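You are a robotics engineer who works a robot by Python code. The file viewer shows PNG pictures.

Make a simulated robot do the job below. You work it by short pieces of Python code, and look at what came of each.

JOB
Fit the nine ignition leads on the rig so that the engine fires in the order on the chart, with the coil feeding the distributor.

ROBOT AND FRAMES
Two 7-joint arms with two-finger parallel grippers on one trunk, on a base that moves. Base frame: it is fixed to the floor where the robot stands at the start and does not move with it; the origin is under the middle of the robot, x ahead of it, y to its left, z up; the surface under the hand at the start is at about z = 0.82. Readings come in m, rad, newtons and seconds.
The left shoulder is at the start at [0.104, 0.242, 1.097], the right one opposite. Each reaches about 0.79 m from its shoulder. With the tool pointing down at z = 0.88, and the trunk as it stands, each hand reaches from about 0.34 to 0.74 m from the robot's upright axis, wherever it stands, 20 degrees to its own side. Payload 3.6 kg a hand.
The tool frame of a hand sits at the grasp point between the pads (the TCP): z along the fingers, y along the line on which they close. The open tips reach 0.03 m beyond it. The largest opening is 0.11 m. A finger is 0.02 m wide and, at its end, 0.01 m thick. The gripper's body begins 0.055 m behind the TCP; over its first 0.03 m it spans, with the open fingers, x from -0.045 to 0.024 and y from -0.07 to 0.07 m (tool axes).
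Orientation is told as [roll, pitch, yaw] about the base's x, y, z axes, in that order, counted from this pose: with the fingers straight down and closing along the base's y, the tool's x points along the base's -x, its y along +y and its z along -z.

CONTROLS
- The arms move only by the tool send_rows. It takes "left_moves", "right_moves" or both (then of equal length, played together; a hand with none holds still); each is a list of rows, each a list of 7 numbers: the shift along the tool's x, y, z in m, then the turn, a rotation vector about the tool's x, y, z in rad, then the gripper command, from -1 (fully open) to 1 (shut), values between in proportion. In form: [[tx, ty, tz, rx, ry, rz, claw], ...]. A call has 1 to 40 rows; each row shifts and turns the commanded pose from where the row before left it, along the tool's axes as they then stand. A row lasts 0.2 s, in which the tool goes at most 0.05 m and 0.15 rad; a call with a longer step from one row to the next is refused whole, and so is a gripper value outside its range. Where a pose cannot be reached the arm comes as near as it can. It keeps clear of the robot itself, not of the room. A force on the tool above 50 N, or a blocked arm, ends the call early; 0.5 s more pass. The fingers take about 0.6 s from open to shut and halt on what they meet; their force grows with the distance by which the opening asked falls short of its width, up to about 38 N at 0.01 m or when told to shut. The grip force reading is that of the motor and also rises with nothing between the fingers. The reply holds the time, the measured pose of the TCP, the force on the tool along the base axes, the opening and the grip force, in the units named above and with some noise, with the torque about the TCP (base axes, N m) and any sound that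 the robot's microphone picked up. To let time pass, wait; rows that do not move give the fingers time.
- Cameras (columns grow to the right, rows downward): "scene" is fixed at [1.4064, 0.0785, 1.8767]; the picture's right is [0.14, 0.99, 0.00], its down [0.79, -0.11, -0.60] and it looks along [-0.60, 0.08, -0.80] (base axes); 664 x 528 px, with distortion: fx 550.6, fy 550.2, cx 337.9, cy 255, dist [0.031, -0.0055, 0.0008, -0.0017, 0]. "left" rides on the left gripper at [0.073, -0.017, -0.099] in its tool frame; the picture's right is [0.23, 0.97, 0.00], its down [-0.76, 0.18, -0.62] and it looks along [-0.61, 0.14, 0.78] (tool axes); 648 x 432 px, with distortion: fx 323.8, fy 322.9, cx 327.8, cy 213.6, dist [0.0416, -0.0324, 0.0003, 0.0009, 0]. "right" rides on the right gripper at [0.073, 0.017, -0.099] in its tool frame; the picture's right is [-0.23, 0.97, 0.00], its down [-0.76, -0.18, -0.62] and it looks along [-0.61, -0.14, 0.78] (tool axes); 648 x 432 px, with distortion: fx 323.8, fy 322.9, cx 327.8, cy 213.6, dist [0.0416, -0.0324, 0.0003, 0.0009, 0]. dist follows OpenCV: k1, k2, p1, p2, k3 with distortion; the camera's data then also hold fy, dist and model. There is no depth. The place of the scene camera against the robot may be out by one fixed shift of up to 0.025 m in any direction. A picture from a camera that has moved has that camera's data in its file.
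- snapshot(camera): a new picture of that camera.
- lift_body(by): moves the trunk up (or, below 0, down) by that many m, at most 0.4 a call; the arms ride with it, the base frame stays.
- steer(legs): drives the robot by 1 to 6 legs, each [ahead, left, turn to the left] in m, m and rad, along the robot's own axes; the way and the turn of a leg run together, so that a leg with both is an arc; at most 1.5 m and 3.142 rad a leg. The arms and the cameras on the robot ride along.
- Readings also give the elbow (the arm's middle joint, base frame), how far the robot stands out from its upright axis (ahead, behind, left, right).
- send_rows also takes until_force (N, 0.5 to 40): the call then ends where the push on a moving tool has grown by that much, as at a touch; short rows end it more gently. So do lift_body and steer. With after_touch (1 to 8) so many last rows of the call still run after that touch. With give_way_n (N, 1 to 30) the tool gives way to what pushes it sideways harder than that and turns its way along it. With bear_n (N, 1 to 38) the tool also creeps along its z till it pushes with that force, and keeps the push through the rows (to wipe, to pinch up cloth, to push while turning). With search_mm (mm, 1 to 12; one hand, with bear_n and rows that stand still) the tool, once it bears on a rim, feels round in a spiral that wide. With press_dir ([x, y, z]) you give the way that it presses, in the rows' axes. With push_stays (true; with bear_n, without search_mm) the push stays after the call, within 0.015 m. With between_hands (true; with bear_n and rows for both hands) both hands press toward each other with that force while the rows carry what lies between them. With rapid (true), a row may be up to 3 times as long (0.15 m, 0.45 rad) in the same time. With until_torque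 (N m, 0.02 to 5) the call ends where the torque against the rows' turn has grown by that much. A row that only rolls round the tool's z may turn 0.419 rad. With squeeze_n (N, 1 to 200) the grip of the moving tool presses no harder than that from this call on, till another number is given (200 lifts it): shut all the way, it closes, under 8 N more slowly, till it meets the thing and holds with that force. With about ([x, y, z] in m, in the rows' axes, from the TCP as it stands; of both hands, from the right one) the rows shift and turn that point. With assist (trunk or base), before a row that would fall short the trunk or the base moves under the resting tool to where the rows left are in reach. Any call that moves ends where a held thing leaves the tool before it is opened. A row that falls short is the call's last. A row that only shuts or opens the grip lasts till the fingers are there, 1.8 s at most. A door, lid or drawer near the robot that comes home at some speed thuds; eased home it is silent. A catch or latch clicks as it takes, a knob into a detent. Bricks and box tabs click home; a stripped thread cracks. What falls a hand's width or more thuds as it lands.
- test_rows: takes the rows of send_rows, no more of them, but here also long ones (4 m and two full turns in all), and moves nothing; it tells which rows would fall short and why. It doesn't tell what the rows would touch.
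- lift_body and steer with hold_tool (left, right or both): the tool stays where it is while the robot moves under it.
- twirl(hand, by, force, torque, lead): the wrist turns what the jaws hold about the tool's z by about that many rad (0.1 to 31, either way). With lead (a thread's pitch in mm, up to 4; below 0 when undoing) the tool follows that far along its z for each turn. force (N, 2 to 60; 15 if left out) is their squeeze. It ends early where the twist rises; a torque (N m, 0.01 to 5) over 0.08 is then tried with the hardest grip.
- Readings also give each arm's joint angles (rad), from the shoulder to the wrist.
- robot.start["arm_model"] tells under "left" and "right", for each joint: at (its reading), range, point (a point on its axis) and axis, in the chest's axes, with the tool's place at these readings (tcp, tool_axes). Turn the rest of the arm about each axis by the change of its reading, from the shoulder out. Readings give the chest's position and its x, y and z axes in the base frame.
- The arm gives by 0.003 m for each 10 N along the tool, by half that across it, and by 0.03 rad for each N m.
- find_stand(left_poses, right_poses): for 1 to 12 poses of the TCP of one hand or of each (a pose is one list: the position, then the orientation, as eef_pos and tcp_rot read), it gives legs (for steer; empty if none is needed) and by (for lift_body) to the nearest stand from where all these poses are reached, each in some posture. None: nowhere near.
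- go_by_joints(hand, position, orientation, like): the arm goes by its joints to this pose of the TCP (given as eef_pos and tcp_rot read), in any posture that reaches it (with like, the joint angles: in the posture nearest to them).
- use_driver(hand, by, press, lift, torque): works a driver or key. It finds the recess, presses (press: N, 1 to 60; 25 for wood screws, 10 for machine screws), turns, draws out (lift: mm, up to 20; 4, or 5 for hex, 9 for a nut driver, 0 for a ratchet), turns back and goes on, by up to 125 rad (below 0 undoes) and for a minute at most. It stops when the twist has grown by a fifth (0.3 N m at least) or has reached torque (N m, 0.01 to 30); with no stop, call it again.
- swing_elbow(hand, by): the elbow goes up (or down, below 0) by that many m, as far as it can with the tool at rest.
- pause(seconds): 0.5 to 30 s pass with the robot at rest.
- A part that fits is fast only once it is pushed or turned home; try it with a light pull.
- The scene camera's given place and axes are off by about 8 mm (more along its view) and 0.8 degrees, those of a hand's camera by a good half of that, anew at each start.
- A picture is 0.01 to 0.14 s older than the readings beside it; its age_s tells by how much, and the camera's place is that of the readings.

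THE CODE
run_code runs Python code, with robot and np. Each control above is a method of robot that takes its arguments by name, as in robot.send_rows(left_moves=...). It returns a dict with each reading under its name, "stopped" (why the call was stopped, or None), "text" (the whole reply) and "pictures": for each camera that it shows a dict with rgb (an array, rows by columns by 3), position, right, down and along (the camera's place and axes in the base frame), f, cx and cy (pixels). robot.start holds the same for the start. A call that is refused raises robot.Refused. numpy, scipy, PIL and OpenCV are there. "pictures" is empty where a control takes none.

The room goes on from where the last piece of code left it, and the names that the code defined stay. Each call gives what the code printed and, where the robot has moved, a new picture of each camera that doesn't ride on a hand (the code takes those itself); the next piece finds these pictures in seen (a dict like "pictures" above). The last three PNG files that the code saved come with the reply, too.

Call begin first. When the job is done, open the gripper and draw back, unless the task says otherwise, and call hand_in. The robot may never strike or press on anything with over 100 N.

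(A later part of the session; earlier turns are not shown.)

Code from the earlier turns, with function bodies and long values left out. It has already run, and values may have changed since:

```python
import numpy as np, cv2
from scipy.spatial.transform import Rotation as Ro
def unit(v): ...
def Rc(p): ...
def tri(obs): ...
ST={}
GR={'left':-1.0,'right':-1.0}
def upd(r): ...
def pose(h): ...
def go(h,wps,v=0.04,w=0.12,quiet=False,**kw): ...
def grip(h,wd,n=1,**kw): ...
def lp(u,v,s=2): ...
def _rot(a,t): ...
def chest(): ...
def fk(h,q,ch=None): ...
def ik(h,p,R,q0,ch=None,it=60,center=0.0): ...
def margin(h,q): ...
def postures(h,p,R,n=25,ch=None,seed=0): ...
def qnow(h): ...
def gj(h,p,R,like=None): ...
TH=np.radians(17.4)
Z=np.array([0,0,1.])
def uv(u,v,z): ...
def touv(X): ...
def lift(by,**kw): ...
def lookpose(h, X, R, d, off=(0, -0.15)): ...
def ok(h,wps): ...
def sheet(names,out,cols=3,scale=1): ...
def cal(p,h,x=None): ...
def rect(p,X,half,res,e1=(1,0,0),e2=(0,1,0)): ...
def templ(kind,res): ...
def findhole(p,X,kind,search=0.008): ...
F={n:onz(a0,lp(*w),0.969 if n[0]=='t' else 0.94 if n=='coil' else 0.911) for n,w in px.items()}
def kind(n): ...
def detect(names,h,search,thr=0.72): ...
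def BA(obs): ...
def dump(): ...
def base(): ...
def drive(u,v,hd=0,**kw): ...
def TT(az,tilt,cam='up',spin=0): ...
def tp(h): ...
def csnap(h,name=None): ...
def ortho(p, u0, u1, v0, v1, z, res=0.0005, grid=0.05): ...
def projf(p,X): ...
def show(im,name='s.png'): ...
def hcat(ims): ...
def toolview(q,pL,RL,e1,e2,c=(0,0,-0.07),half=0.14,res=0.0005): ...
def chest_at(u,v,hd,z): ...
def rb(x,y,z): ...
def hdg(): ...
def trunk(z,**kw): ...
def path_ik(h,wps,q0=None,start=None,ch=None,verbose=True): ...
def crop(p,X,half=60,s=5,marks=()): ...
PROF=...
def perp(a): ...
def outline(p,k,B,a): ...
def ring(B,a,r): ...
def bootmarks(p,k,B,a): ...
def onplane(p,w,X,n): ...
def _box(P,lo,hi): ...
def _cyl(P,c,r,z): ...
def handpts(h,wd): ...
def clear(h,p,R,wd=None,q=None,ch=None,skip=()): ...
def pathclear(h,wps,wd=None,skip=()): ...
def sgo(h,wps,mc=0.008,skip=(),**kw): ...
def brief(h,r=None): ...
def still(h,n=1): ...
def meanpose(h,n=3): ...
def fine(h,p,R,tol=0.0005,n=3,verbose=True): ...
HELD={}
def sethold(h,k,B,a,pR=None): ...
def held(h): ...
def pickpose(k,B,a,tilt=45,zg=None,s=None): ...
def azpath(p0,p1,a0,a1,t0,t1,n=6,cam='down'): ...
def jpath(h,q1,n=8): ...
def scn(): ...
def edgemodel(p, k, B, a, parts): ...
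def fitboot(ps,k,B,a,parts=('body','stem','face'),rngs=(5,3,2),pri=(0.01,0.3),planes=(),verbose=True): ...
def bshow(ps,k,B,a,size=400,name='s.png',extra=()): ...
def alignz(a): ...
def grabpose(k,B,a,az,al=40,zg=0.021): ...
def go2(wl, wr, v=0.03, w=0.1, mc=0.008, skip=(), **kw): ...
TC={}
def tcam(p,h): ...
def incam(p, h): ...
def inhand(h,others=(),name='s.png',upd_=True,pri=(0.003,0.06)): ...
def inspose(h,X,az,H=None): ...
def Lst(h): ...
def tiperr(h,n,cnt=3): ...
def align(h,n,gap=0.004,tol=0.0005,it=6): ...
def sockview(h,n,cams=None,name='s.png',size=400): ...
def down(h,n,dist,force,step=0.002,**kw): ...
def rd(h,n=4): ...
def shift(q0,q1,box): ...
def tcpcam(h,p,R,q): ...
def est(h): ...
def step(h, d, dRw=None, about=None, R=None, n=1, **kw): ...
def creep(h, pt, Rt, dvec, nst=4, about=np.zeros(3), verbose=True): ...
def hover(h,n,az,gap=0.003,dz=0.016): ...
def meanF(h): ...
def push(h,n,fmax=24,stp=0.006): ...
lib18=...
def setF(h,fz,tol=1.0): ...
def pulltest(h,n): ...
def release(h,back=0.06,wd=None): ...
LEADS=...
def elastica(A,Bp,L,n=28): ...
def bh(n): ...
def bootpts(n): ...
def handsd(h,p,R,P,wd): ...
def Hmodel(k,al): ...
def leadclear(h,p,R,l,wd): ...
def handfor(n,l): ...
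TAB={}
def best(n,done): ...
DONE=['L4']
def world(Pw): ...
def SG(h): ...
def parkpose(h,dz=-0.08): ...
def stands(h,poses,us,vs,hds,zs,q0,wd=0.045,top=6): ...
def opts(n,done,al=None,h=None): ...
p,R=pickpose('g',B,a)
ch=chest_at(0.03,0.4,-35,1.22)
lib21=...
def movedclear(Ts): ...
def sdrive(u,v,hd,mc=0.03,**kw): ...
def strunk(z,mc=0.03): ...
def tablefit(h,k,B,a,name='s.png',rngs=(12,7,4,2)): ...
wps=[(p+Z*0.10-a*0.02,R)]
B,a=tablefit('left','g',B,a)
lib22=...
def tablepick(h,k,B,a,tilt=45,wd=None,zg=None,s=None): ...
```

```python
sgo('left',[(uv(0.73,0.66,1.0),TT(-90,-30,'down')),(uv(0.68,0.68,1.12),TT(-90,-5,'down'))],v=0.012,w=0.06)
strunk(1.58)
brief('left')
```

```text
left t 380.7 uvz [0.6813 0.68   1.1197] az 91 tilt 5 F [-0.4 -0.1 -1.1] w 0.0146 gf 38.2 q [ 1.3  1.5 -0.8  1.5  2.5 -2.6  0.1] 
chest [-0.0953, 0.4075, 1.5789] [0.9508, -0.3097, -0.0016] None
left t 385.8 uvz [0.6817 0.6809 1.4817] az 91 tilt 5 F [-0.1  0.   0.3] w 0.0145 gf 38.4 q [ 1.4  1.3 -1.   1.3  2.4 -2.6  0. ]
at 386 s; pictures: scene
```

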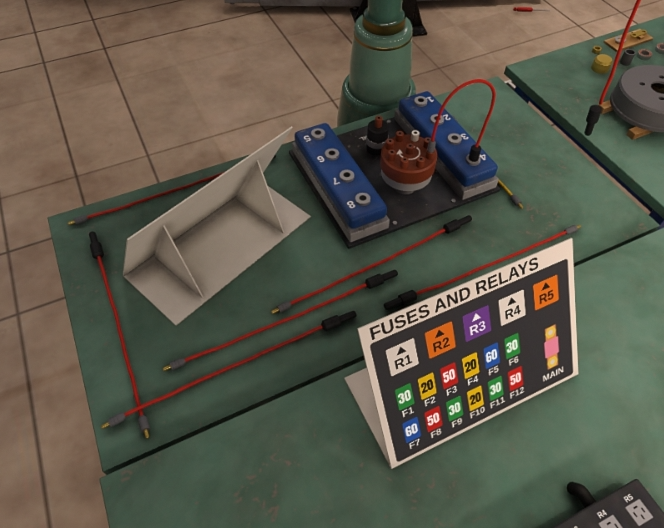

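```python
sgo('left',[(uv(0.64,0.64,1.50),TT(-100,5,'down'))],v=0.012,w=0.06)
sdrive(-0.08,0.2,0)
brief('left')
sgo('left',[(uv(0.40,0.55,1.50),TT(-90,20,'down')),(uv(0.40,0.38,1.52),TT(-90,35,'down'))],v=0.012,w=0.06)
sgo('right',[(uv(0.36,0.04,1.32),TT(80,35,'down'))]); grip('right',0.11)
upd(robot.pause(seconds=8))
q=csnap('right','g1'); s1=scn(); show(q['rgb'])
```

```text
left t 391.1 uvz [0.6384 0.6397 1.4997] az -102 tilt 5 F [-0.  -0.1 -0.1] w 0.0145 gf 38.3 q [ 1.4  1.4 -1.   1.5  2.6 -2.5 -0. ] 
base uv [-0.0792  0.2055] 0.0 None
left t 395.6 uvz [0.2898 0.7389 1.4994] az -68 tilt 5 F [-0.6 -0.1 -1.8] w 0.0145 gf 38.1 q [ 1.4  1.4 -1.   1.5  2.6 -2.5 -0. ] 
left t 403.4 uvz [0.3981 0.379  1.52  ] az -90 tilt 35 F [-0.9 -0.1 -0.2] w 0.0146 gf 37.8 q [ 1.3  0.7 -0.9  1.6  2.5 -2.  -0. ] 
right t 405.3 uvz [0.3584 0.0399 1.3227] az 80 tilt 35 F [-0.7 -0.2  0.3] w 0.11 gf 0.0 q [ 0.7  0.8 -0.8  1.8  1.9 -1.6 -0.2] 
right t 405.8 uvz [0.3585 0.0399 1.3225] az 80 tilt 35 F [ 0.3 -0.9 -0.6] w 0.11 gf 0.0 q [ 0.7  0.8 -0.8  1.8  1.9 -1.6 -0.2]
at 414 s; pictures: scene, s.png
```

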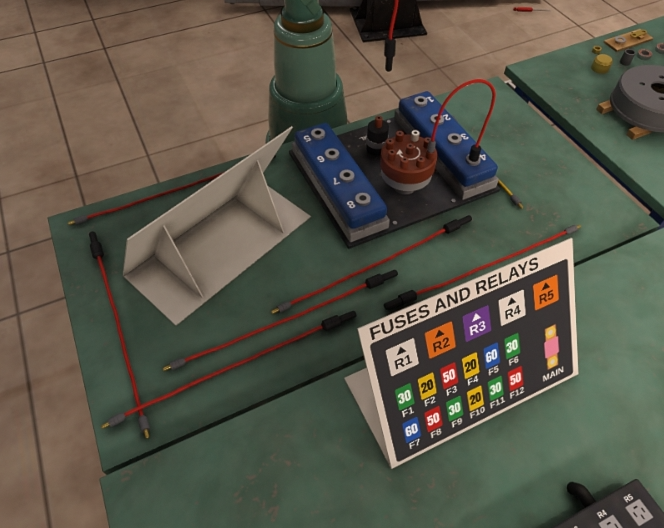

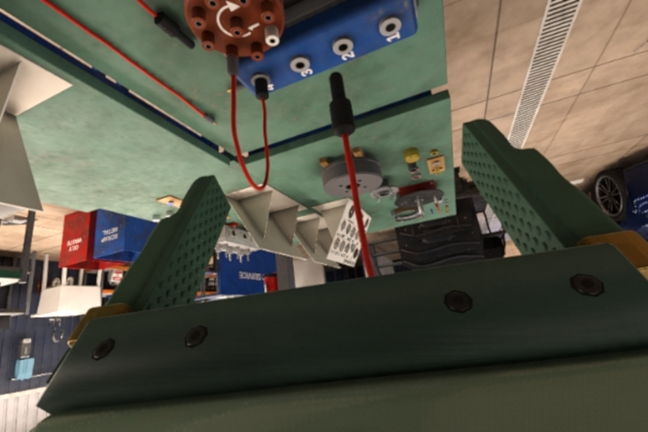

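```python
lib23=r'''
def hanginit(k,tips,rears):
    tip,e=tri(tips); rear,e2=tri(rears); L=PROF[k][5][0]-PROF[k][0][0]
    print('tip',touv(tip),e,'rear',touv(rear),e2,'len',round(np.linalg.norm(tip-rear),4))
    a=unit(tip-rear); B=(tip+rear)/2+a*(L/2-PROF[k][5][0])
    return fitboot([p for p,w in tips],k,B,a,rngs=(3,2))
def hangfit(h,k,B,a,az,daz=40):
    ps=[]
    for z in (az+daz*SG(h)*-1*0.5,az+daz*SG(h)*0.5):
        R=TT(z,35,'down'); p=lookpose(h,B,R,0.23,(0,-0.25))
        sgo(h,[(p,R)],v=0.03,quiet=True); upd(robot.pause(seconds=0.6)); ps.append(csnap(h))
    B,a=fitboot(ps,k,B,a,rngs=(7,4,2))
    return B,a,bshow(ps,k,B,a,size=300,name=None)
def hanggrab(h,k,B,a,az,al,zg=0.021):
    p,R=grabpose(k,B,a,az,al,zg); back=unit(-(R[:,2]-a*(R[:,2]@a)))
    grip(h,0.05 if k=='g' else 0.06,2)
    sgo(h,[(p+back*0.055,R)],v=0.03,quiet=True); sgo(h,[(p+back*0.03,R)],v=0.015,quiet=True)
    creep(h,p,R,-back*0.03,3,np.array([0,0,0.03]))
    q=csnap(h); im0=bshow([q],k,B,a,size=300,name=None)
    pR=est(h); grip(h,0,3,squeeze_n=200); sethold(h,k,B,a,pR)
    return hcat([im0,inhand(h,name=None,upd_=False)])
'''
open('lib23.py','w').write(lib23); exec(lib23)
B,a=hanginit('b',[(q,(336,73)),(s1,(389,71))],[(q,(345,136)),(s1,(391,39))])
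B,a,im=hangfit('right','b',B,a,80)
im2=hanggrab('right','b',B,a,90,42)
show(hcat([im,im2]))
```

```text
tip [0.3945 0.2335 1.0947] [0.2, 0.1] rear [0.3957 0.2308 1.1787] [1.0, 0.5] len 0.0842
fit b [0.3952 0.2293 1.14  ] [ 0.0024  0.0208 -0.9998] med res 0.23 n 84 / 84
fit b [0.3942 0.2322 1.1366] [ 0.0025  0.0226 -0.9997] med res 0.25 n 79 / 84
right t 420.1 uvz [0.351  0.1646 1.2157] az 60 tilt 35 F [-1.3  1.2  0.5] w 0.0596 gf 0.1 q [ 0.5  0.4 -0.9  1.8  1.2 -1.4  0.3] 
creep: last correction mm [-0.6  0.5 -0.4] total [-1.9  1.3 -0.5]
right t 426.4 uvz [0.3944 0.2159 1.1691] az 90 tilt 43 F [0.1 0.1 0.1] w 0.0222 gf 37.7 q [ 0.7  0.2 -0.9  1.1  1.7 -1.3 -0.8] 
in hand [0.0113 0.0003 0.0343] [ 0.6707 -0.0057  0.7417] alpha 42.1
right in hand B [0.0117 0.0002 0.0307] dB mm [ 0.5  0.2 -3.5] a [0.6944 0.0005 0.7196] alpha 44.0 tip [0.0409 0.0002 0.061 ]
at 426 s; pictures: scene, s.png
```

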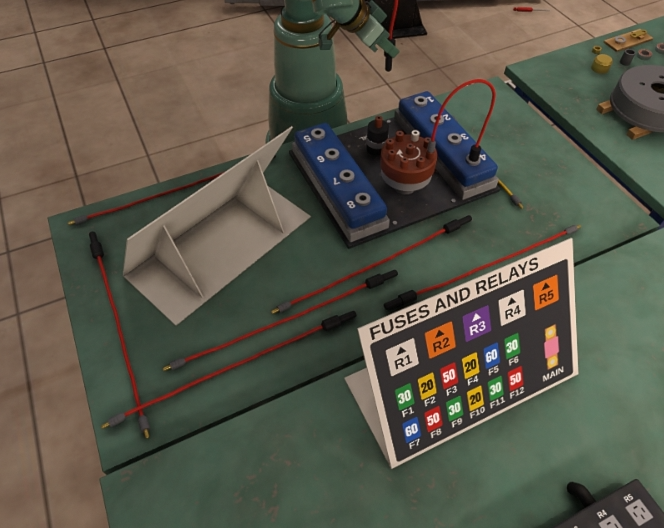

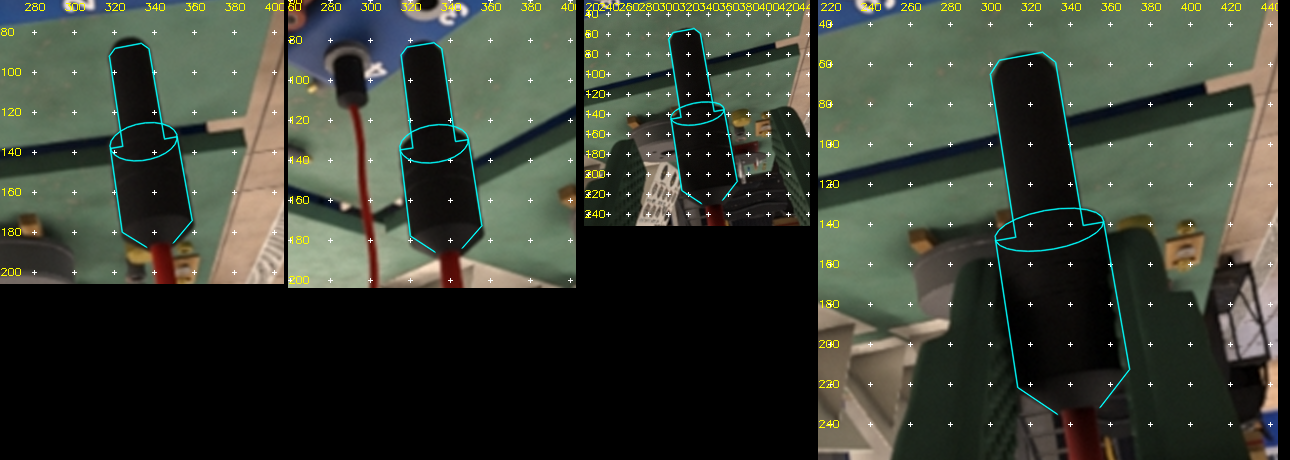

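```python
lib24=r'''
def posecam(q,h,p,R):
    c=dict(q); c['position']=p+R@TC[h][0]; c['right'],c['down'],c['along']=(R@TC[h][1]).T; return c
def estq(h):
    p,R=pose(h); q=csnap(h); R2=Rc(q)@TC[h][1].T; p2=q['position']-R2@TC[h][0]
    p,R=(p+p2)/2,Ro.from_matrix(np.array([R,R2])).mean().as_matrix()
    return p,R,posecam(q,h,p,R)
def toframe(c,p,R):
    q=dict(c); q['position']=R.T@(c['position']-p)
    for k in('right','down','along'): q[k]=R.T@c[k]
    return q
def other(h): return 'left' if h=='right' else 'right'
def crossfit(n=4,hands=('left','right')):
    O={'left':[],'right':[]}
    for i in range(n):
        if i:
            d=0.004*(-1)**i
            upd(robot.send_rows(**{h+'_moves':[[0,0,d,0,0,0,GR[h]],[0,0,0,0,0,0,GR[h]]] for h in O}))
        e={h:estq(h) for h in O}
        for h in O: O[h].append(toframe(e[other(h)][2],e[h][0],e[h][1]))
    ims=[]
    for h in hands:
        H=HELD[h]; own=tcam(csnap(h),h); ey=np.array([0,1.,0]); o=np.zeros(3); res=[]
        for c in O[h]:
            res.append(np.r_[fitboot([own,c],H['k'],H['B'],H['a'],parts=('front','stem','face'),rngs=(7,4,2),pri=(0.004,0.03),planes=[(0,o,ey,0.0006),(-0.025,o,ey,0.0006)],verbose=False)])
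        res=np.array(res); m=res.mean(0); L=PROF[H['k']][5][0]; tips=res[:,:3]+L*res[:,3:]
        print(h,'tip moved mm',((tips.mean(0)-H['B']-L*H['a'])*1e3).round(1),'sd',(tips.std(0)*1e3).round(1),'alpha %.1f -> %.1f'%(np.degrees(np.arctan2(H['a'][0],H['a'][2])),np.degrees(np.arctan2(m[3],m[5]))),'B',m[:3])
        H['B'],H['a']=m[:3],unit(m[3:]); ims.append(bshow([own,O[h][-1]],H['k'],H['B'],H['a'],size=280,name=None))
    return hcat(ims)
'''
open('lib24.py','w').write(lib24); exec(lib24)
go2([inspose('left',uv(0.40,0.39,1.36),-70),inspose('left',uv(0.41,0.31,1.22),-45)],[inspose('right',uv(0.40,0.18,1.2),70),inspose('right',uv(0.41,0.16,1.22),45)],v=0.012,w=0.05)
show(crossfit())
```

```text
left t 431.9 uvz [0.396  0.3238 1.2513] az -45 tilt 45 F [ 0.7 -0.5 -0.3] w 0.0145 gf 37.9 q [ 0.5  0.6 -0.7  1.8  1.1 -1.2  0.3] 
right t 431.9 uvz [0.4    0.1512 1.2533] az 45 tilt 42 F [-0.2  0.3 -1.5] w 0.0222 gf 38.5 q [ 0.6  0.4 -0.8  1.8  1.  -1.3  0.5] 
left tip moved mm [0.8 0.2 1.1] sd [0.5 0.  0.4] alpha 44.9 -> 46.1 B [0.0083 0.0002 0.0373]
right tip moved mm [ 0.3  0.2 -2.9] sd [0.5 0.1 0.5] alpha 42.1 -> 42.9 B [0.0112 0.0001 0.0318]
at 434 s; pictures: scene, s.png
```

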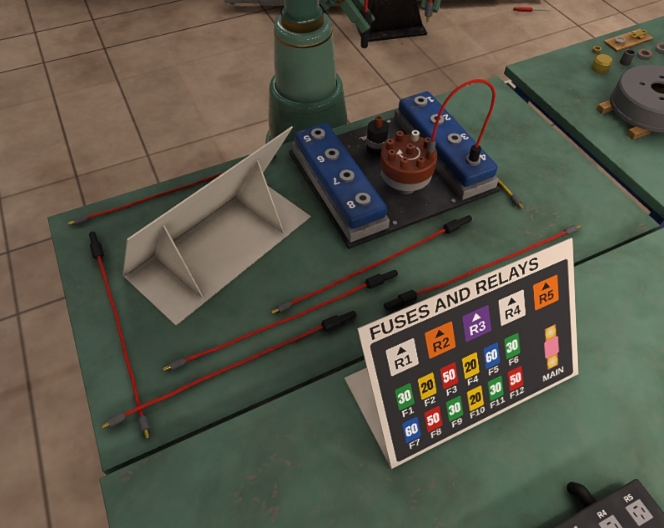

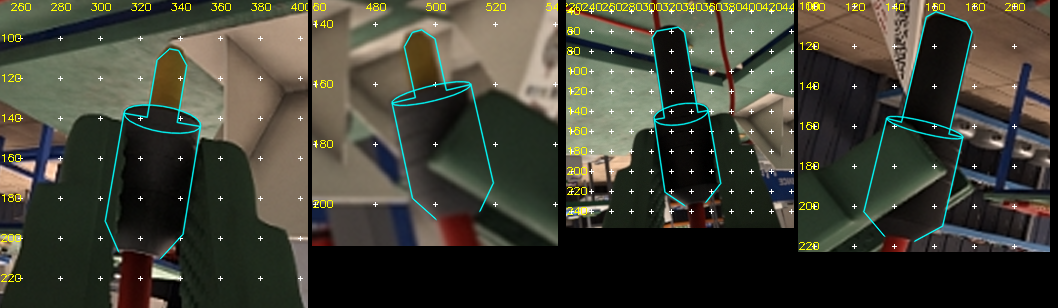

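```python
trunk(1.32,hold_tool='both')
drive(-0.02,0.23,0,hold_tool='both')
wl=[inspose('left',uv(0.46,0.28,1.16),-30),inspose('left',uv(0.50,0.245,1.07),-25)]
wr=[inspose('right',uv(0.52,0.11,1.14),25),inspose('right',F['w8']+Z*0.075,10)]
for h,w in(('left',wl),('right',wr)): print(pathclear(h,w),ok(h,w)); path_ik(h,w)
```

```text
chest [-0.1178, 0.1767, 1.3213] [0.9536, 0.2961, -0.0551] None
base uv [-0.0225  0.2265] -0.3 None
(0.0436, 'L4') (True, 'every row is in reach')
   [ 1.1   0.55 -0.98  2.2   1.32 -1.85  1.39] m 0.31 e 0.0000 elbow [0.27 0.61 1.19]
   [ 0.97  0.41 -1.1   1.96  0.95 -1.64  1.32] m 0.31 e 0.0000 elbow [0.26 0.57 1.15]
(0.0294, 'chart') (True, 'every row is in reach')
   [ 1.01  0.58 -0.82  1.98  1.31 -1.77  1.12] m 0.36 e 0.0000 elbow [ 0.25 -0.17  1.18]
   [ 0.81  0.48 -0.89  1.61  0.8  -1.37  1.07] m 0.36 e 0.0000 elbow [ 0.23 -0.14  1.12]
at 441 s; pictures: scene
```

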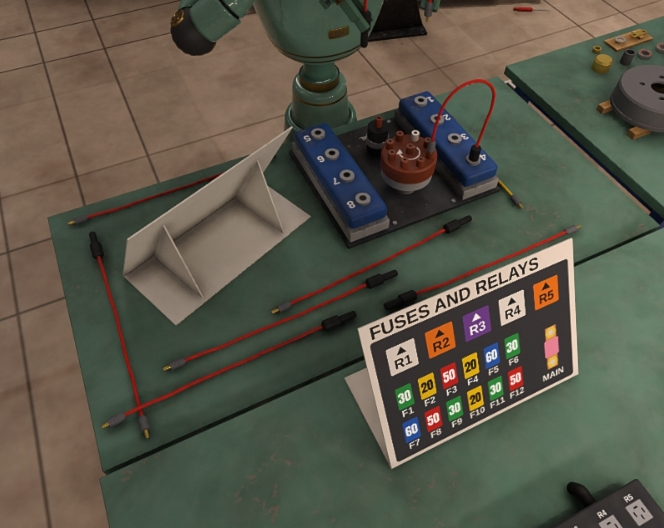

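```python
lib25=r'''
def heard(r): return [l for l in r['text'].split('\n') if l.startswith('heard')]
def down(h,n,dist,force,step=0.002,**kw):
    p,R=pose(h); m=int(np.ceil(abs(dist)/step)); d=R.T@(-Z*dist/m)
    r=upd(robot.send_rows(**{h+'_moves':[[*map(float,d),0,0,0,GR[h]]]*m},until_force=force,**kw))
    B,a=held(h); e=B-F[n]
    print('  ',(touv(e)*1e3).round(1),'F',touv(ST[h+'_contact_force']).round(1),'stop' if r['stopped'] else '',*heard(r))
    return r,e
def push(h,n,fmax=22):
    L=Lst(h)
    for i in range(20):
        f=meanF(h); lat=f*[1,1,0]; z=held(h)[0][2]-F[n][2]
        if f[2]>fmax or (z>L-0.003 and f[2]>7): print('force limit',touv(f),z); return False
        if np.linalg.norm(lat)>1.3: 
            r=step(h,np.clip(lat*0.0003,-0.0012,0.0012))
            if heard(r): print(heard(r)); return 'snap' in heard(r)[0]
        r,e=down(h,n,0.003 if z>L-0.004 else 0.009 if z>0.012 else 0.004,8 if z<L-0.004 else 5)
        if heard(r): return 'snap' in heard(r)[0]
        if e[2]<-0.004: return False
    return False
def insert(h,n,az,dohover=True):
    if dohover: hover(h,n,az)
    im0=sockview(h,n,name=None,size=300)
    r,e=down(h,n,0.010,4,step=0.001)
    s=push(h,n); print('SNAP' if s else 'NOT SEATED',n)
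    if s: s=pulltest(h,n)
    show(hcat([im0,sockview(h,n,name=None,size=300)]),'ins_'+n+'.png')
    return s
'''
open('lib25.py','w').write(lib25); exec(lib25)
go2(wl,wr,v=0.012,w=0.05)
s=insert('right','w8',10)
```

```text
left t 446.6 uvz [0.4806 0.2533 1.1021] az -25 tilt 46 F [-0.2 -0.4 -0.5] w 0.0145 gf 37.5 q [ 0.9  0.4 -1.1  2.   0.9 -1.7  1.3] 
right t 446.6 uvz [0.5705 0.0775 1.0212] az 10 tilt 43 F [-0.4 -1.4 -1.6] w 0.0222 gf 37.7 q [ 0.8  0.4 -0.8  1.6  0.8 -1.4  1. ] 
right t 447.7 uvz [0.5703 0.0758 1.0064] az 10 tilt 43 F [-0.5 -0.   0.2] w 0.0222 gf 37.3 q [ 0.8  0.4 -0.8  1.6  0.7 -1.4  1. ] 
creep: last correction mm [0.1 0.2 0.3] total [0.4 0.1 0.4]
   [-0.4 -0.2 35.6] F [-1.2  0.6 -0.5] 
   [-0.2  0.2 27.7] F [-0.3  2.6  1.3] 
   [-1.6 -0.9 20.5] F [-1.1 -0.1  5.8] 
   [-0.8  0.5 19. ] F [ 0.7 -0.8  2.1] stop
   [-0.7  0.4 18.9] F [-0.1 -0.9  1.3] stop
   [-0.8  0.5 18.6] F [ 0.2 -1.2  2.3] stop
   [-0.8  0.5 18.5] F [-0.1  0.8  2.5] stop
   [ 0.6 -0.2 16.3] F [-0.2 -0.3  3.1] stop
   [ 0.7 -0.3 16.2] F [-0.1 -0.8  3.4] stop
   [ 0.6 -0.2 16.1] F [0.4 0.3 2.3] stop
   [ 0.6 -0.2 16. ] F [-0.4 -0.2  1.8] stop
   [ 0.8 -0.3 15.9] F [-0.3 -0.7  3.2] stop
   [ 0.8 -0.3 15.8] F [ 0.  -0.2  2.6] stop
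   [-0.3 -0.3 16.1] F [0.6 0.3 2.5] stop
   [-0.3 -0.3 16.1] F [0.  0.4 2.3] stop
   [-0.3 -0.3 16. ] F [0.7 0.3 3. ] stop
   [-0.3 -0.3 15.9] F [0.1 0.2 2.1] stop
   [-0.2 -0.2 15.8] F [ 0.5 -0.1  3. ] stop
   [-0.3 -0.2 15.6] F [-0.  -0.8  2.9] stop
   [-0.3 -0.2 15.7] F [-1.  -0.8  3.4] stop
   [-0.2 -0.3 15.6] F [ 0.1 -0.3  2.5] stop
NOT SEATED w8
at 504 s; pictures: scene, ins_w8.png
```

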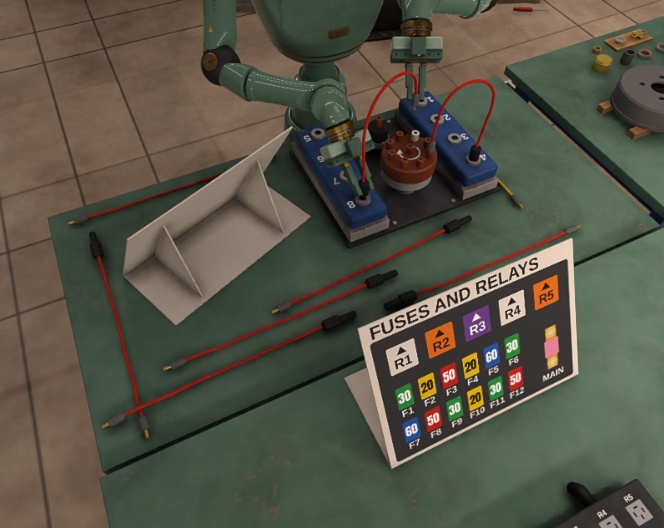

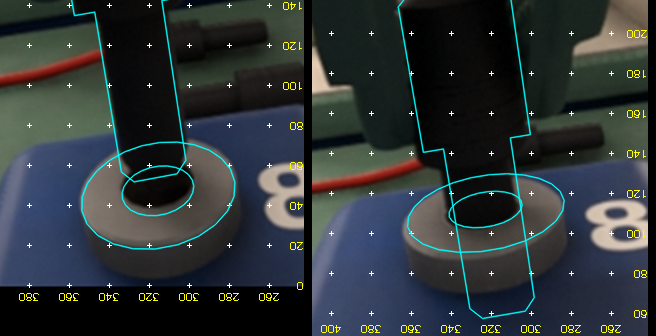

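```python
lib25=lib25.replace("8 if z<L-0.004 else 5)","float(np.clip(22-f[2],8,18)) if z<L-0.004 else 5)").replace("range(20)","range(14)")
open('lib25.py','w').write(lib25); exec(lib25)
s=push('right','w8'); print(s)
if s: pulltest('right','w8')
_=sockview('right','w8',['right','left'],size=300)
```

```text
[-0.9  0.2 15.4] F [-1.7 -1.5 18.5] 
   [ 0.3 -0.6 11.9] F [-3.  -0.2  2.9] stop
   [ 0.3 -0.6 11.8] F [-1.2 -1.3  9. ] 
   [ 0.2 -0.7 11.6] F [ 0.7 -0.5 15.5] 
   [-0.7  0.5  7.9] F [-0.1  0.6 19.5] 
   [0.4 0.7 3.9] F [ 0.3  0.3 19.4] 
   [0.7 0.3 2.4] F [ 0.  -0.2 20.5]  heard: snap
True
pull test w8 F -8.2 rise mm -1.8 face mm 0.5 back to [0.2 0.2 1.8]
at 532 s; pictures: scene, s.png
```

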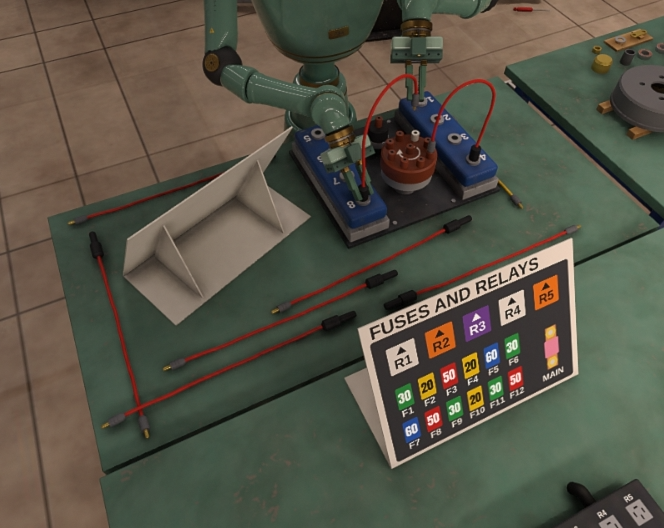

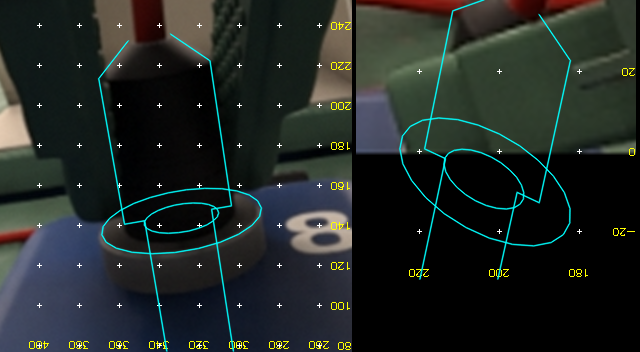

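```python
lib25=lib25.replace("fmax=22","fmax=31").replace("np.clip(22-f[2],8,18)","np.clip(32-f[2],8,28)"); open('lib25.py','w').write(lib25); exec(lib25)
lib18=lib18.replace("0.00042","0.0003").replace("range(4)","range(6)"); open('lib18.py','w').write(lib18); exec(lib18)
release('right')
sgo('right',[(uv(0.44,0.05,1.14),TT(25,40,'down')),(uv(0.36,-0.08,1.24),TT(55,35,'down'))],v=0.02)
for az in (10,15,20):
    p,R=inspose('left',F['t3'],az); w=[inspose('left',uv(0.53,0.21,1.03),az),(p+Z*0.03,R),(p,R)]
    print(az,pathclear('left',w,wd=0.024,skip=('t3',)),ok('left',w)); path_ik('left',w[-1:])
```

```text
right t 533.3 uvz [0.5712 0.0775 0.9469] az 10 tilt 43 F [-0.6  0.1  0.3] w 0.0362 gf 0.0 q [ 0.7  0.4 -0.8  1.4  0.6 -1.2  0.9] 
right t 536.7 uvz [0.5104 0.067  0.9879] az 10 tilt 43 F [-1.   0.4 -0.1] w 0.0362 gf 0.2 q [ 0.6  0.5 -0.8  1.8  0.7 -1.4  1.1] 
right t 542.1 uvz [ 0.3602 -0.0781  1.238 ] az 55 tilt 35 F [ 0.1 -0.6 -0.3] w 0.0362 gf 0.1 q [ 0.6  1.4 -0.2  2.2  2.3 -1.7  0.3] 
10 (0.0062, 'L4') (True, 'every row is in reach')
   [ 0.89  0.02 -1.11  1.31  0.51 -1.71  1.76] m 0.42 e 0.0000 elbow [0.26 0.45 1.12]
15 (0.0076, 'boot_t2') (True, 'every row is in reach')
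   [ 0.89 -0.03 -1.1   1.25  0.49 -1.78  1.84] m 0.37 e 0.0000 elbow [0.26 0.43 1.12]
20 (0.0082, 'boot_t2') (True, 'every row is in reach')
   [ 0.9  -0.08 -1.09  1.18  0.48 -1.83  1.92] m 0.32 e 0.0000 elbow [0.26 0.42 1.12]
at 543 s; pictures: scene
```

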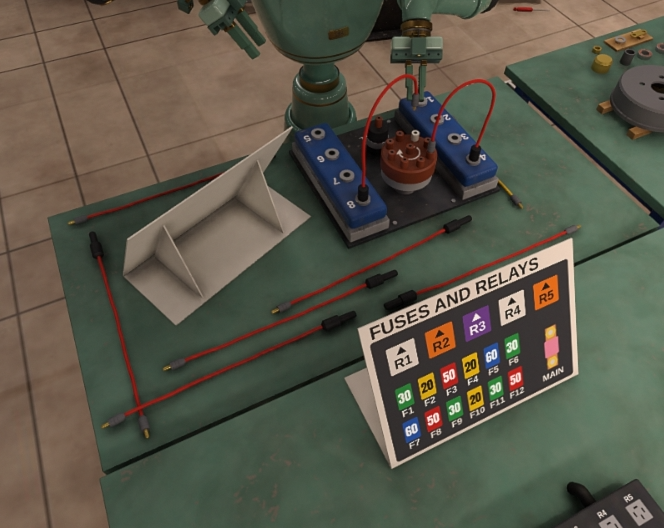

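```python
sgo('left',[inspose('left',uv(0.53,0.21,1.03),18)],v=0.012,w=0.05)
s=insert('left','t3',18)
```

```text
left t 546.6 uvz [0.5111 0.2038 1.0622] az 18 tilt 46 F [ 0.  -0.3 -0.1] w 0.0145 gf 37.7 q [ 0.9 -0.1 -1.   1.4  0.6 -2.2  2. ] 
left t 548.4 uvz [0.5537 0.2271 1.0361] az 18 tilt 46 F [0.  0.4 0.1] w 0.0145 gf 38.4 q [ 0.9 -0.  -1.1  1.3  0.6 -1.9  1.9] 
creep: last correction mm [-0.2 -0.1  0. ] total [-1.  -0.1 -0.4]
   [ 0.2 -0.7 10.4] F [0.  1.8 1. ] stop
   [-1.5  0.6  8.6] F [0.3 1.7 3.3] 
   [-0.7 -0.2  5.8] F [-1.   2.7  6.5] 
   [-0.1  0.9  3.3] F [-0.8  1.4 10.5] 
   [-1.2 -0.3  1.2] F [ 0.9 -0.6 10.2]  heard: snap
SNAP t3
pull test t3 F -2.0 rise mm -1.9 face mm -0.6 back to [2.1 1.1 0.9]
at 575 s; pictures: scene, ins_t3.png
```

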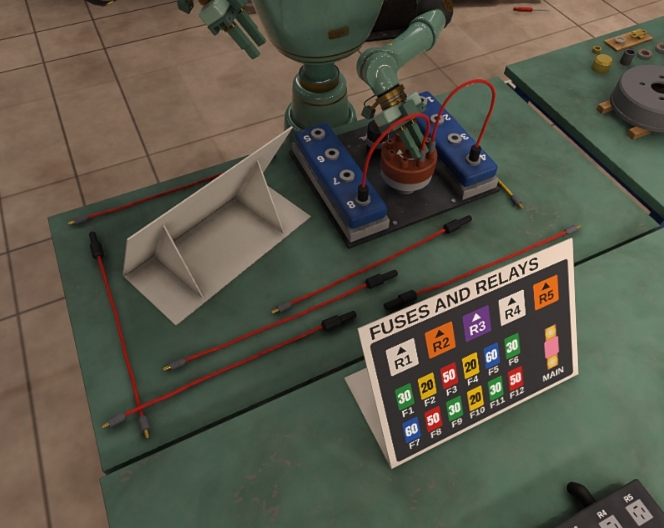

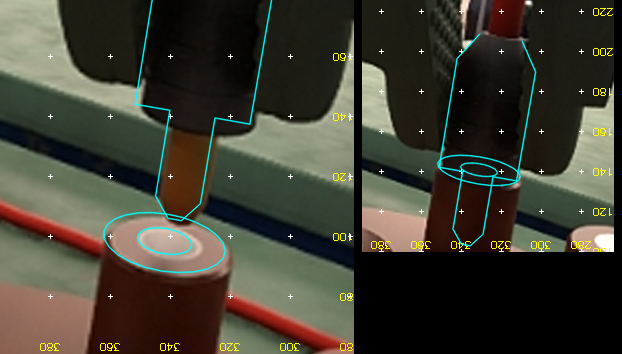

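```python
lib26=r'''
def setF(h,fz,tol=1.0):
    for i in range(9):
        f=meanF(h)
        if abs(f[2]-fz)<tol or i==8 or (fz<0 and f[2]<fz): break
        d=f*0.0002*(np.linalg.norm(f[:2])>1.5); d[2]=np.clip((f[2]-fz)*0.00038,-0.003,0.003)
        r=step(h,d,n=2)
        if heard(r): print(heard(r))
    return f
'''
open('lib26.py','w').write(lib26); exec(lib26)
if pulltest('left','t3'):
    release('left'); DONE.append('L8')
    sgo('left',[(uv(0.42,0.24,1.15),TT(-10,40,'down')),(uv(0.36,0.45,1.24),TT(-55,30,'down'))],v=0.02)
    grip('left',0.11)
    show(hcat([csnap('left')['rgb'][::-1,::-1],csnap('right')['rgb'][::-1,::-1]]))
```

```text
pull test t3 F -4.9 rise mm -0.1 face mm -0.6 back to [ 2.7 -0.8  0.1]
left t 581.3 uvz [0.5511 0.228  1.001 ] az 18 tilt 46 F [-0.9  0.8 -0.6] w 0.0266 gf 0.1 q [ 0.9 -0.  -1.1  1.2  0.5 -1.8  1.9] 
left t 584.6 uvz [0.4945 0.2083 1.0427] az 18 tilt 46 F [ 0.2  0.7 -0.3] w 0.0266 gf 0.1 q [ 0.8 -0.1 -1.1  1.5  0.6 -2.2  2. ] 
left t 589.0 uvz [0.3599 0.4491 1.2408] az -55 tilt 30 F [ 0.3 -0.2 -0.1] w 0.0266 gf 0.0 q [ 0.9  0.8 -0.3  2.3  2.4 -2.4  1. ] 
left t 590.0 uvz [0.3587 0.45   1.24  ] az -55 tilt 30 F [0.3 0.3 0.3] w 0.1099 gf 0.0 q [ 0.9  0.8 -0.3  2.3  2.4 -2.4  1. ]
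at 590 s; pictures: scene, s.png
```

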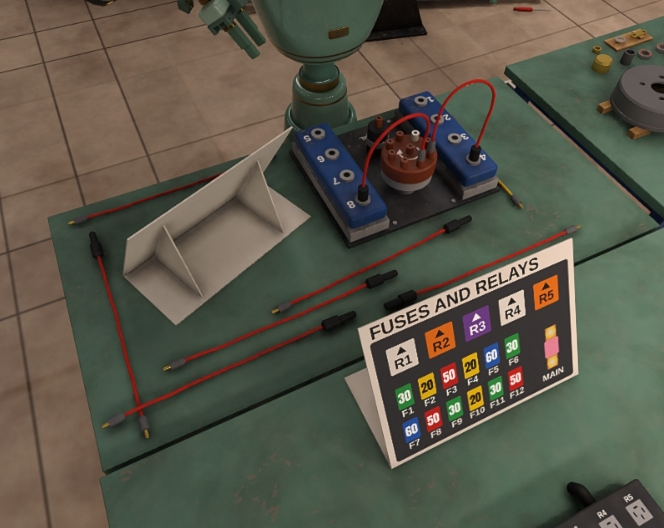

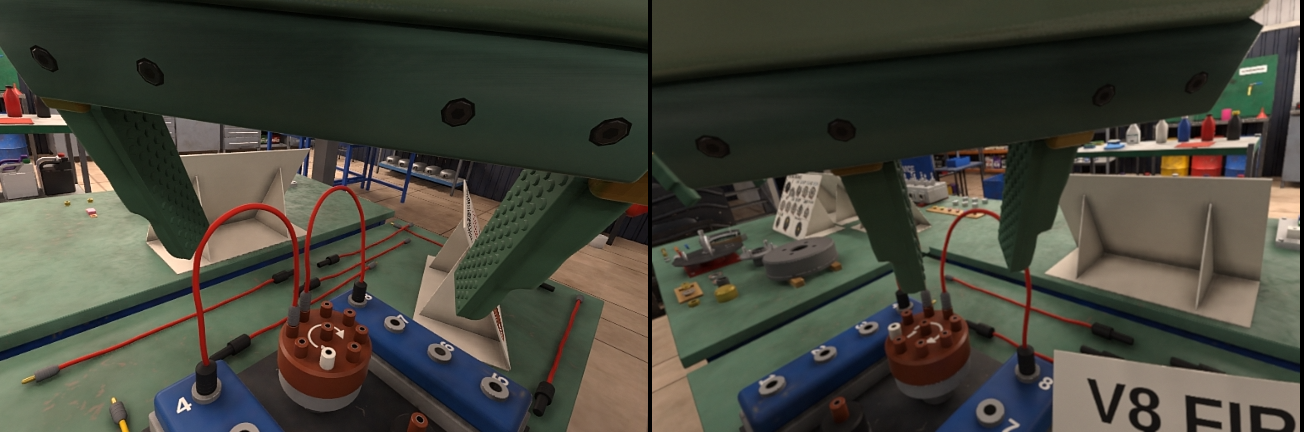

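```python
def scan(n,h,done,als,azs=range(-30,121,10),lim=-0.03):
    k='b' if n[0]=='w' else 'g'; wd=0.034 if k=='b' else 0.024; out=[]
    for al in als:
      for az in azs:
        az_=az if h=='right' else -az
        H=Hmodel('g',al) if k=='g' else dict(k='b',a=Hmodel('g',al)['a'],B=Hmodel('g',al)['B']+0.004*Hmodel('g',al)['a'])
        p,R=inspose(h,F[n],az_,H); up=Z*(0.02 if k=='g' else 0.045); poses=[p,p+up]+[p+up-R[:,2]*d for d in(0.04,0.08)]
        wc=min(clear(h,x,R,wd,skip=(n,)+tuple(LEADS)) for x in poses)
        if wc[0]<0.002: continue
        cs={m:np.array([leadclear(h,x,R,m,wd) for x in poses]).min(0) for m in done}
        if min(v[1] for v in cs.values())<0.001 or min(v[0] for v in cs.values())<lim: continue
        out.append('%d/%d:%s%s'%(az_,al,'' if wc[0]>0.012 else '[%s%d]'%(wc[1],wc[0]*1e3),','.join('%s%+d'%(m,v[0]*1e3) for m,v in cs.items() if v[0]<0.008)))
    print(n,h,done[2:],' '.join(out))
scan('w7','right',DONE+['L6','L3'],[30,42,55],lim=-0.015)
scan('t6','left',DONE+['L6','L3'],[35,45,55],lim=-0.0)
scan('t4','left',DONE,[35,45,55],lim=-0.0)
scan('t4','left',DONE+['L7'],[35,45,55],lim=-0.01)
scan('t5','right',DONE+['L6'],[35,45,55],lim=-0.0)
scan('t5','right',DONE+['L7','L6'],[35,45,55],lim=-0.015)
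scan('t5','right',DONE,[45],lim=-0.0)
scan('t4','left',DONE+['L3'],[35,45,55],lim=-0.015)
```

```text
w7 right ['L6', 'L3'] 30/30:L6-14 110/30: 120/30:L8+1 120/42:[chart7]L8+1
t6 left ['L6', 'L3'] 10/35:[t77] 0/35:[t79] -10/35:[t712] -20/35: -30/35: -40/35: -50/35:L3+3 20/45:[t77]L6+5 10/45:[t78] 0/45:[t711] -10/45: -20/45: -30/45: -40/45: -50/45: -60/45:L3+0 20/55:[t78] 10/55:[t710] 0/55:[t710] -10/55: -20/55: -30/55: -40/55: -50/55: -60/55:
t4 left [] 30/35:[boot_t38] 20/35:[boot_t35] 10/35:[boot_t34] 0/35:[boot_t35] -10/35:[boot_t37]L4+6,L8+7 30/45:[boot_t38] 20/45:[boot_t35] 10/45:[boot_t34] 0/45:[boot_t35] -10/45:[boot_t37] -20/45:[boot_t37]L4+7,L8+7 30/55:[boot_t38] 20/55:[boot_t35] 10/55:[boot_t34] 0/55:[boot_t35] -10/55:[boot_t37] -20/55:[boot_t37]L8+7 -30/55:[boot_t34]L4+7,L8+7
t4 left ['L7'] 
t5 right ['L6'] -30/35: -20/35: -10/35: -30/45: -20/45: -10/45: 0/45: -30/55: -20/55: -10/55: 0/55: 10/55:L6+2
t5 right ['L7', 'L6'] 100/35:[t410]L8-12,L7-6,L6+0 -30/45:L7-14 -20/45:L7-14 -10/45:L7-14 0/45:L7-14
t5 right [] -30/45: -20/45: -10/45: 0/45: 10/45: 20/45: 30/45: 40/45:[t611] 50/45:[t69] 60/45:[t68] 70/45:[t67] 80/45:[chart3]L8+3
t4 left ['L3'] 30/35:[boot_t38]L3-13 20/35:[boot_t35]L3-14 30/45:[boot_t38]L3-13 20/45:[boot_t35]L3-13 10/45:[boot_t34]L3-14 0/45:[boot_t35]L3-14
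at 590 s; pictures: none, as the robot has not moved
```

```python
B=uv(0.819,0.543,0.8285); a=unit(uv(0,1,0))
p,R=pickpose('g',B,a,tilt=10,zg=0.024,s=-0.013); print(clear('left',p,R,0.036))
o=stands('left',[(p+Z*0.1,R),(p,R)],[0.03],[0.4,0.46],[-40,-55],[1.15,1.22],[1.1,0.8,-1.1,0.7,1.5,-2.0,-0.3])
```

```text
(0.0009, 'table')
(0.03, 0.4, -40, 1.15, 0.67, (0.112, 'L4'), [1.32, 0.97, -1.09, 0.78, 1.77, -1.89, -0.49])
(0.03, 0.4, -55, 1.15, 0.79, (0.118, 'L4'), [0.84, 1.45, -0.89, 1.03, 1.97, -1.68, -0.53])
(0.03, 0.4, -55, 1.22, 0.7, (0.096, 'L4'), [0.76, 1.2, -0.77, 0.74, 1.76, -1.62, -0.66])
(0.03, 0.46, -40, 1.15, 0.66, (0.123, 'L4'), [1.38, 0.83, -1.1, 0.7, 1.74, -1.92, -0.43])
(0.03, 0.46, -55, 1.15, 0.7, (0.136, 'L4'), [1.03, 1.34, -0.97, 1.02, 1.91, -1.79, -0.39])
(0.03, 0.46, -55, 1.22, 0.67, (0.113, 'L4'), [0.91, 1.1, -0.83, 0.71, 1.7, -1.68, -0.56])
at 590 s; pictures: none, as the robot has not moved
```

```python
strunk(1.38)
sdrive(0.03,0.43,-50)
print(tp('left'),tp('right'))
sgo('left',[(uv(0.62,0.58,1.28),TT(-90,0,'down'))])
strunk(1.2)
sgo('left',[(p+Z*0.10+a*0.04,TT(90,20))]); grip('left',0.05,2)
B,a=tablefit('left','g',B,a)
```

```text
chest [-0.0768, 0.2151, 1.3795] [0.9546, 0.2964, -0.0308] None
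base uv [0.043  0.4305] -51.3 None
[0.4515 0.2736 1.3001] [ 0.0403 -0.0602  1.2988]
left t 598.1 uvz [0.6195 0.5836 1.2812] az -135 tilt 0 F [-0.4 -0.3 -0.2] w 0.1099 gf 0.1 q [ 1.1  2.  -0.9  2.   2.5 -2.   0.1] 
chest [-0.0508, 0.3956, 1.2031] [0.8239, -0.5508, -0.1335] None
left t 603.7 uvz [0.8203 0.5639 0.9527] az 89 tilt 20 F [-0.4 -0.4  0.1] w 0.1099 gf 0.1 q [-0.9  2.   0.3  1.   2.3 -1.5 -0.5] 
left t 605.5 uvz [0.8188 0.5644 0.9521] az 89 tilt 20 F [ 0.4 -1.7 -0.5] w 0.0499 gf 0.1 q [-0.9  2.   0.3  1.   2.3 -1.5 -0.5] 
fit g [0.818  0.5427 0.8284] [-0.0191  0.9998 -0.001 ] med res 0.39 n 36 / 38
at 605 s; pictures: scene, s.png
```

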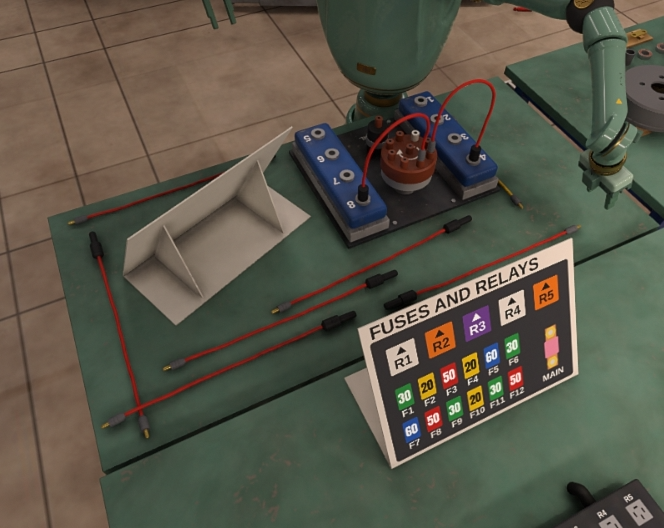

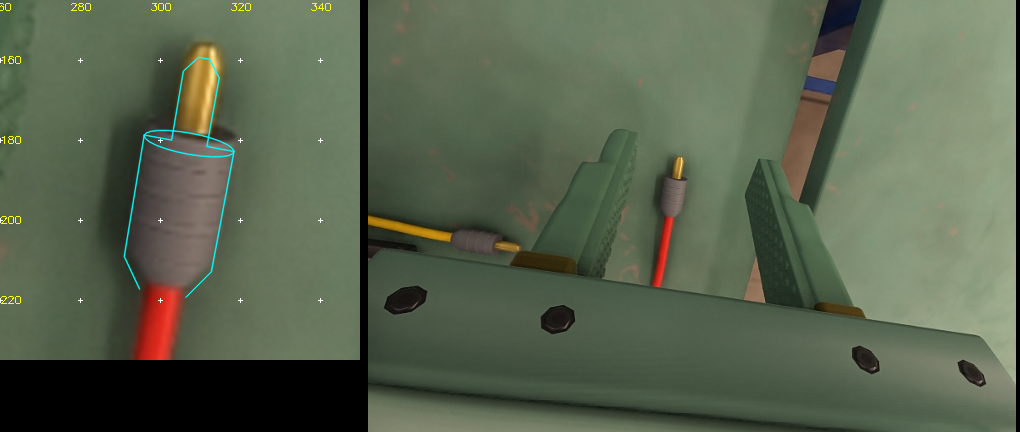

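```python
B=B+a*0.002
p,R=pickpose('g',B,a,tilt=10,zg=0.024,s=-0.013)
p1=uv(0.78,0.58,1.02)
sgo('left',[(p1,R)])
q1,e=ik('left',p1,R,[0.9,1.3,-0.9,1.0,1.9,-1.8,-0.5],center=0.3); print(q1,e); jpath('left',q1,4)
gj('left',p1,R,like=q1)
```

```text
left t 606.4 uvz [0.7805 0.5821 1.0218] az 90 tilt 10 F [ 0.   0.8 -0.1] w 0.0499 gf 0.0 q [-0.1  1.6  0.2  1.3  2.2 -2.1 -0.2] 
[ 0.9919  1.5604 -0.8114  1.3168  2.1491 -2.1292 -0.184 ] 1.6164837182355977e-08
   [0.78 0.58 1.02] z [-0.    0.18 -0.98] x [-0.02  0.98  0.18] (0.1711, 'table')
   [0.78 0.58 1.02] z [-0.    0.18 -0.98] x [-0.02  0.98  0.18] (0.1704, 'table')
   [0.78 0.59 1.02] z [-0.01  0.17 -0.98] x [-0.03  0.98  0.17] (0.1692, 'table')
   [0.78 0.58 1.02] z [-0.01  0.17 -0.98] x [-0.02  0.98  0.17] (0.1683, 'table')
   [0.78 0.58 1.02] z [-0.    0.17 -0.98] x [-0.02  0.98  0.17] (0.1687, 'table')
left t 608.6 uvz [0.7809 0.5793 1.0195] az 92 tilt 10 F [ 0.1 -0.   0.5] w 0.0499 gf 0.1 q [-0.1  1.6  0.3  1.3  2.2 -2.1 -0.2]
at 609 s; pictures: scene
```

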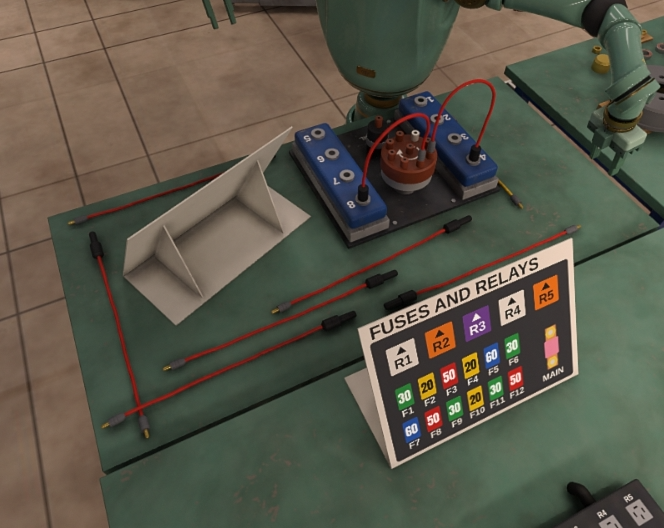

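```python
p1=p+Z*0.13
q1,e=ik('left',p1,R,[0.9,1.2,-0.9,0.9,1.9,-1.8,-0.5],center=0.3); print(q1,e); jpath('left',q1,3)
gj('left',p1,R,like=q1)
if qnow('left')[0]>0.3:
    _=tablepick('left','g',B,a,tilt=10,zg=0.024,s=-0.013)
```

```text
[ 1.355   1.3253 -1.1459  1.0559  2.0305 -2.095  -0.2443] 4.41320719428994e-09
   [0.78 0.58 1.02] z [-0.01  0.17 -0.99] x [-0.01  0.99  0.17] (0.1696, 'table')
   [0.78 0.59 0.99] z [-0.05  0.14 -0.99] x [-0.07  0.99  0.14] (0.1337, 'table')
   [0.8  0.56 0.97] z [-0.06  0.13 -0.99] x [-0.06  0.99  0.14] (0.1132, 'table')
   [0.82 0.53 0.98] z [-0.    0.17 -0.98] x [-0.02  0.98  0.17] (0.1307, 'table')
left t 611.3 uvz [0.8196 0.5282 0.9813] az 92 tilt 10 F [0.3 0.2 1.1] w 0.0499 gf 0.0 q [ 1.3  1.3 -1.   1.1  2.  -2.1 -0.2] 
left t 611.8 uvz [0.8181 0.5279 0.9815] az 92 tilt 10 F [-0.1 -0.7  0.5] w 0.0355 gf 0.0 q [ 1.3  1.3 -1.   1.1  2.  -2.1 -0.2] 
left t 613.3 uvz [0.8179 0.5257 0.8872] az 90 tilt 10 F [-0.9  0.4  0.5] w 0.0355 gf 0.1 q [ 1.1  1.2 -1.1  0.9  1.9 -1.8 -0.4] 
fit g [0.818  0.5448 0.8284] [-0.0307  0.9995  0.0031] med res 0.21 n 38 / 38
creep: last correction mm [-0.2 -0.2  0.3] total [-0.1  1.6 -0.4]
left t 618.0 uvz [0.8193 0.5272 0.8508] az 91 tilt 10 F [-0.5  0.8  1.1] w 0.0355 gf 0.1 q [ 1.   1.2 -1.1  0.8  1.8 -1.7 -0.5] stopped in row 8 (left hand): the force on the tool changed by as much as was asked; the commanded pose now lies on the row's line, as far along as the tool got
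off plan mm [-0.2  0.9  0.2]
left t 619.7 uvz [0.8188 0.5293 0.8515] az 91 tilt 10 F [-0.1  0.3  0.7] w 0.0142 gf 37.3 q [ 1.   1.2 -1.1  0.8  1.8 -1.7 -0.5] 
in hand [0.0118 0.0002 0.0263] [0.9848 0.0033 0.1735] alpha 80.0
left t 621.8 uvz [0.8186 0.5283 0.8925] az 91 tilt 10 F [-0.5  0.1  0.3] w 0.0142 gf 38.4 q [ 1.1  1.2 -1.   0.9  1.9 -1.8 -0.4] 
left in hand B [0.0094 0.0009 0.0363] dB mm [-2.5  0.9 10. ] a [0.9831 0.     0.1832] alpha 79.4 tip [0.0251 0.0009 0.0392]
at 622 s; pictures: scene, s.png
```

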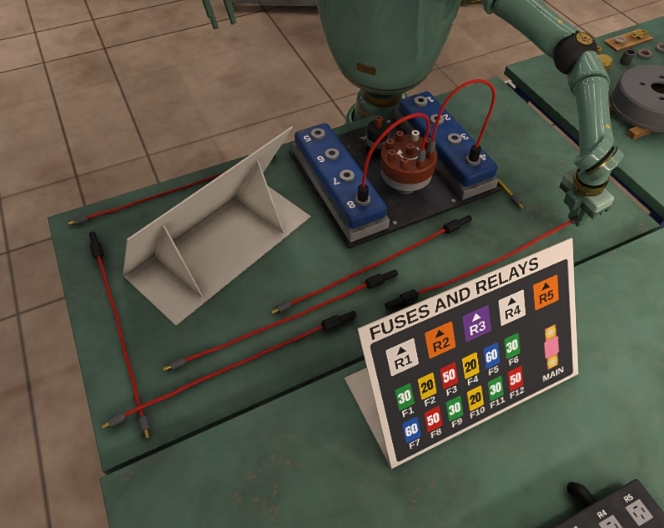

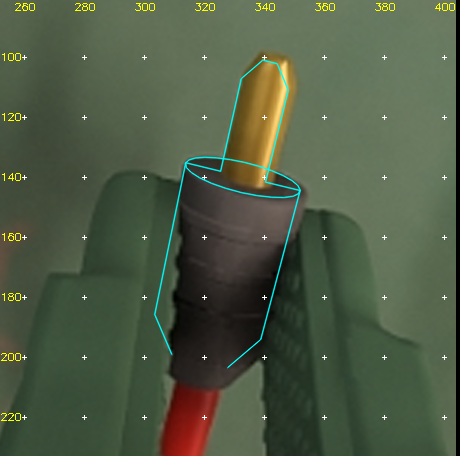

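```python
sgo('left',[(uv(0.79,0.52,1.0),TT(-90,-5,'down'))],v=0.012,w=0.06)
strunk(1.58)
sgo('left',[(uv(0.75,0.48,1.50),TT(-100,10,'down'))],v=0.012,w=0.06)
sdrive(-0.08,0.2,0)
brief('left')
sgo('left',[(uv(0.38,0.55,1.50),TT(-90,25,'down')),(uv(0.38,0.34,1.56),TT(-90,40,'down'))],v=0.012,w=0.06)
sgo('right',[(uv(0.34,0.04,1.32),TT(80,35,'down'))]); grip('right',0.11)
upd(robot.pause(seconds=8))
q=csnap('right','g1'); s1=scn(); show(q['rgb'])
```

```text
left t 624.4 uvz [0.791  0.5198 0.9993] az 91 tilt 5 F [ 0.3  0.  -0.9] w 0.0142 gf 38.1 q [ 1.2  1.4 -1.   1.3  2.1 -2.1 -0.2] 
chest [-0.0901, 0.4201, 1.5793] [0.8313, -0.5558, -0.0018] None
left t 633.0 uvz [0.7507 0.4797 1.5031] az -101 tilt 10 F [ 0.6  0.1 -1.6] w 0.0142 gf 38.3 q [ 1.3  1.3 -0.8  1.2  2.4 -2.5  0. ] 
base uv [-0.0877  0.1977] -1.4 None
left t 638.3 uvz [0.3326 0.7761 1.5009] az -51 tilt 10 F [ 0.1  0.3 -1.3] w 0.0142 gf 38.1 q [ 1.3  1.3 -0.8  1.2  2.4 -2.5  0. ] 
left t 646.9 uvz [0.3803 0.3367 1.5604] az -90 tilt 40 F [ 1.2 -0.7 -0.8] w 0.0142 gf 38.1 q [ 1.3  0.7 -0.8  1.6  2.5 -2.1  0.1] 
right t 649.2 uvz [0.3397 0.0404 1.3198] az 80 tilt 35 F [0.7 0.1 0.2] w 0.0362 gf 0.1 q [ 0.8  0.7 -0.8  1.8  1.9 -1.6 -0.1] 
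right t 650.0 uvz [0.3404 0.041  1.3199] az 80 tilt 35 F [ 0.4 -0.2  0.1] w 0.1099 gf 0.1 q [ 0.8  0.8 -0.8  1.8  1.9 -1.6 -0.1]
at 658 s; pictures: scene, s.png
```

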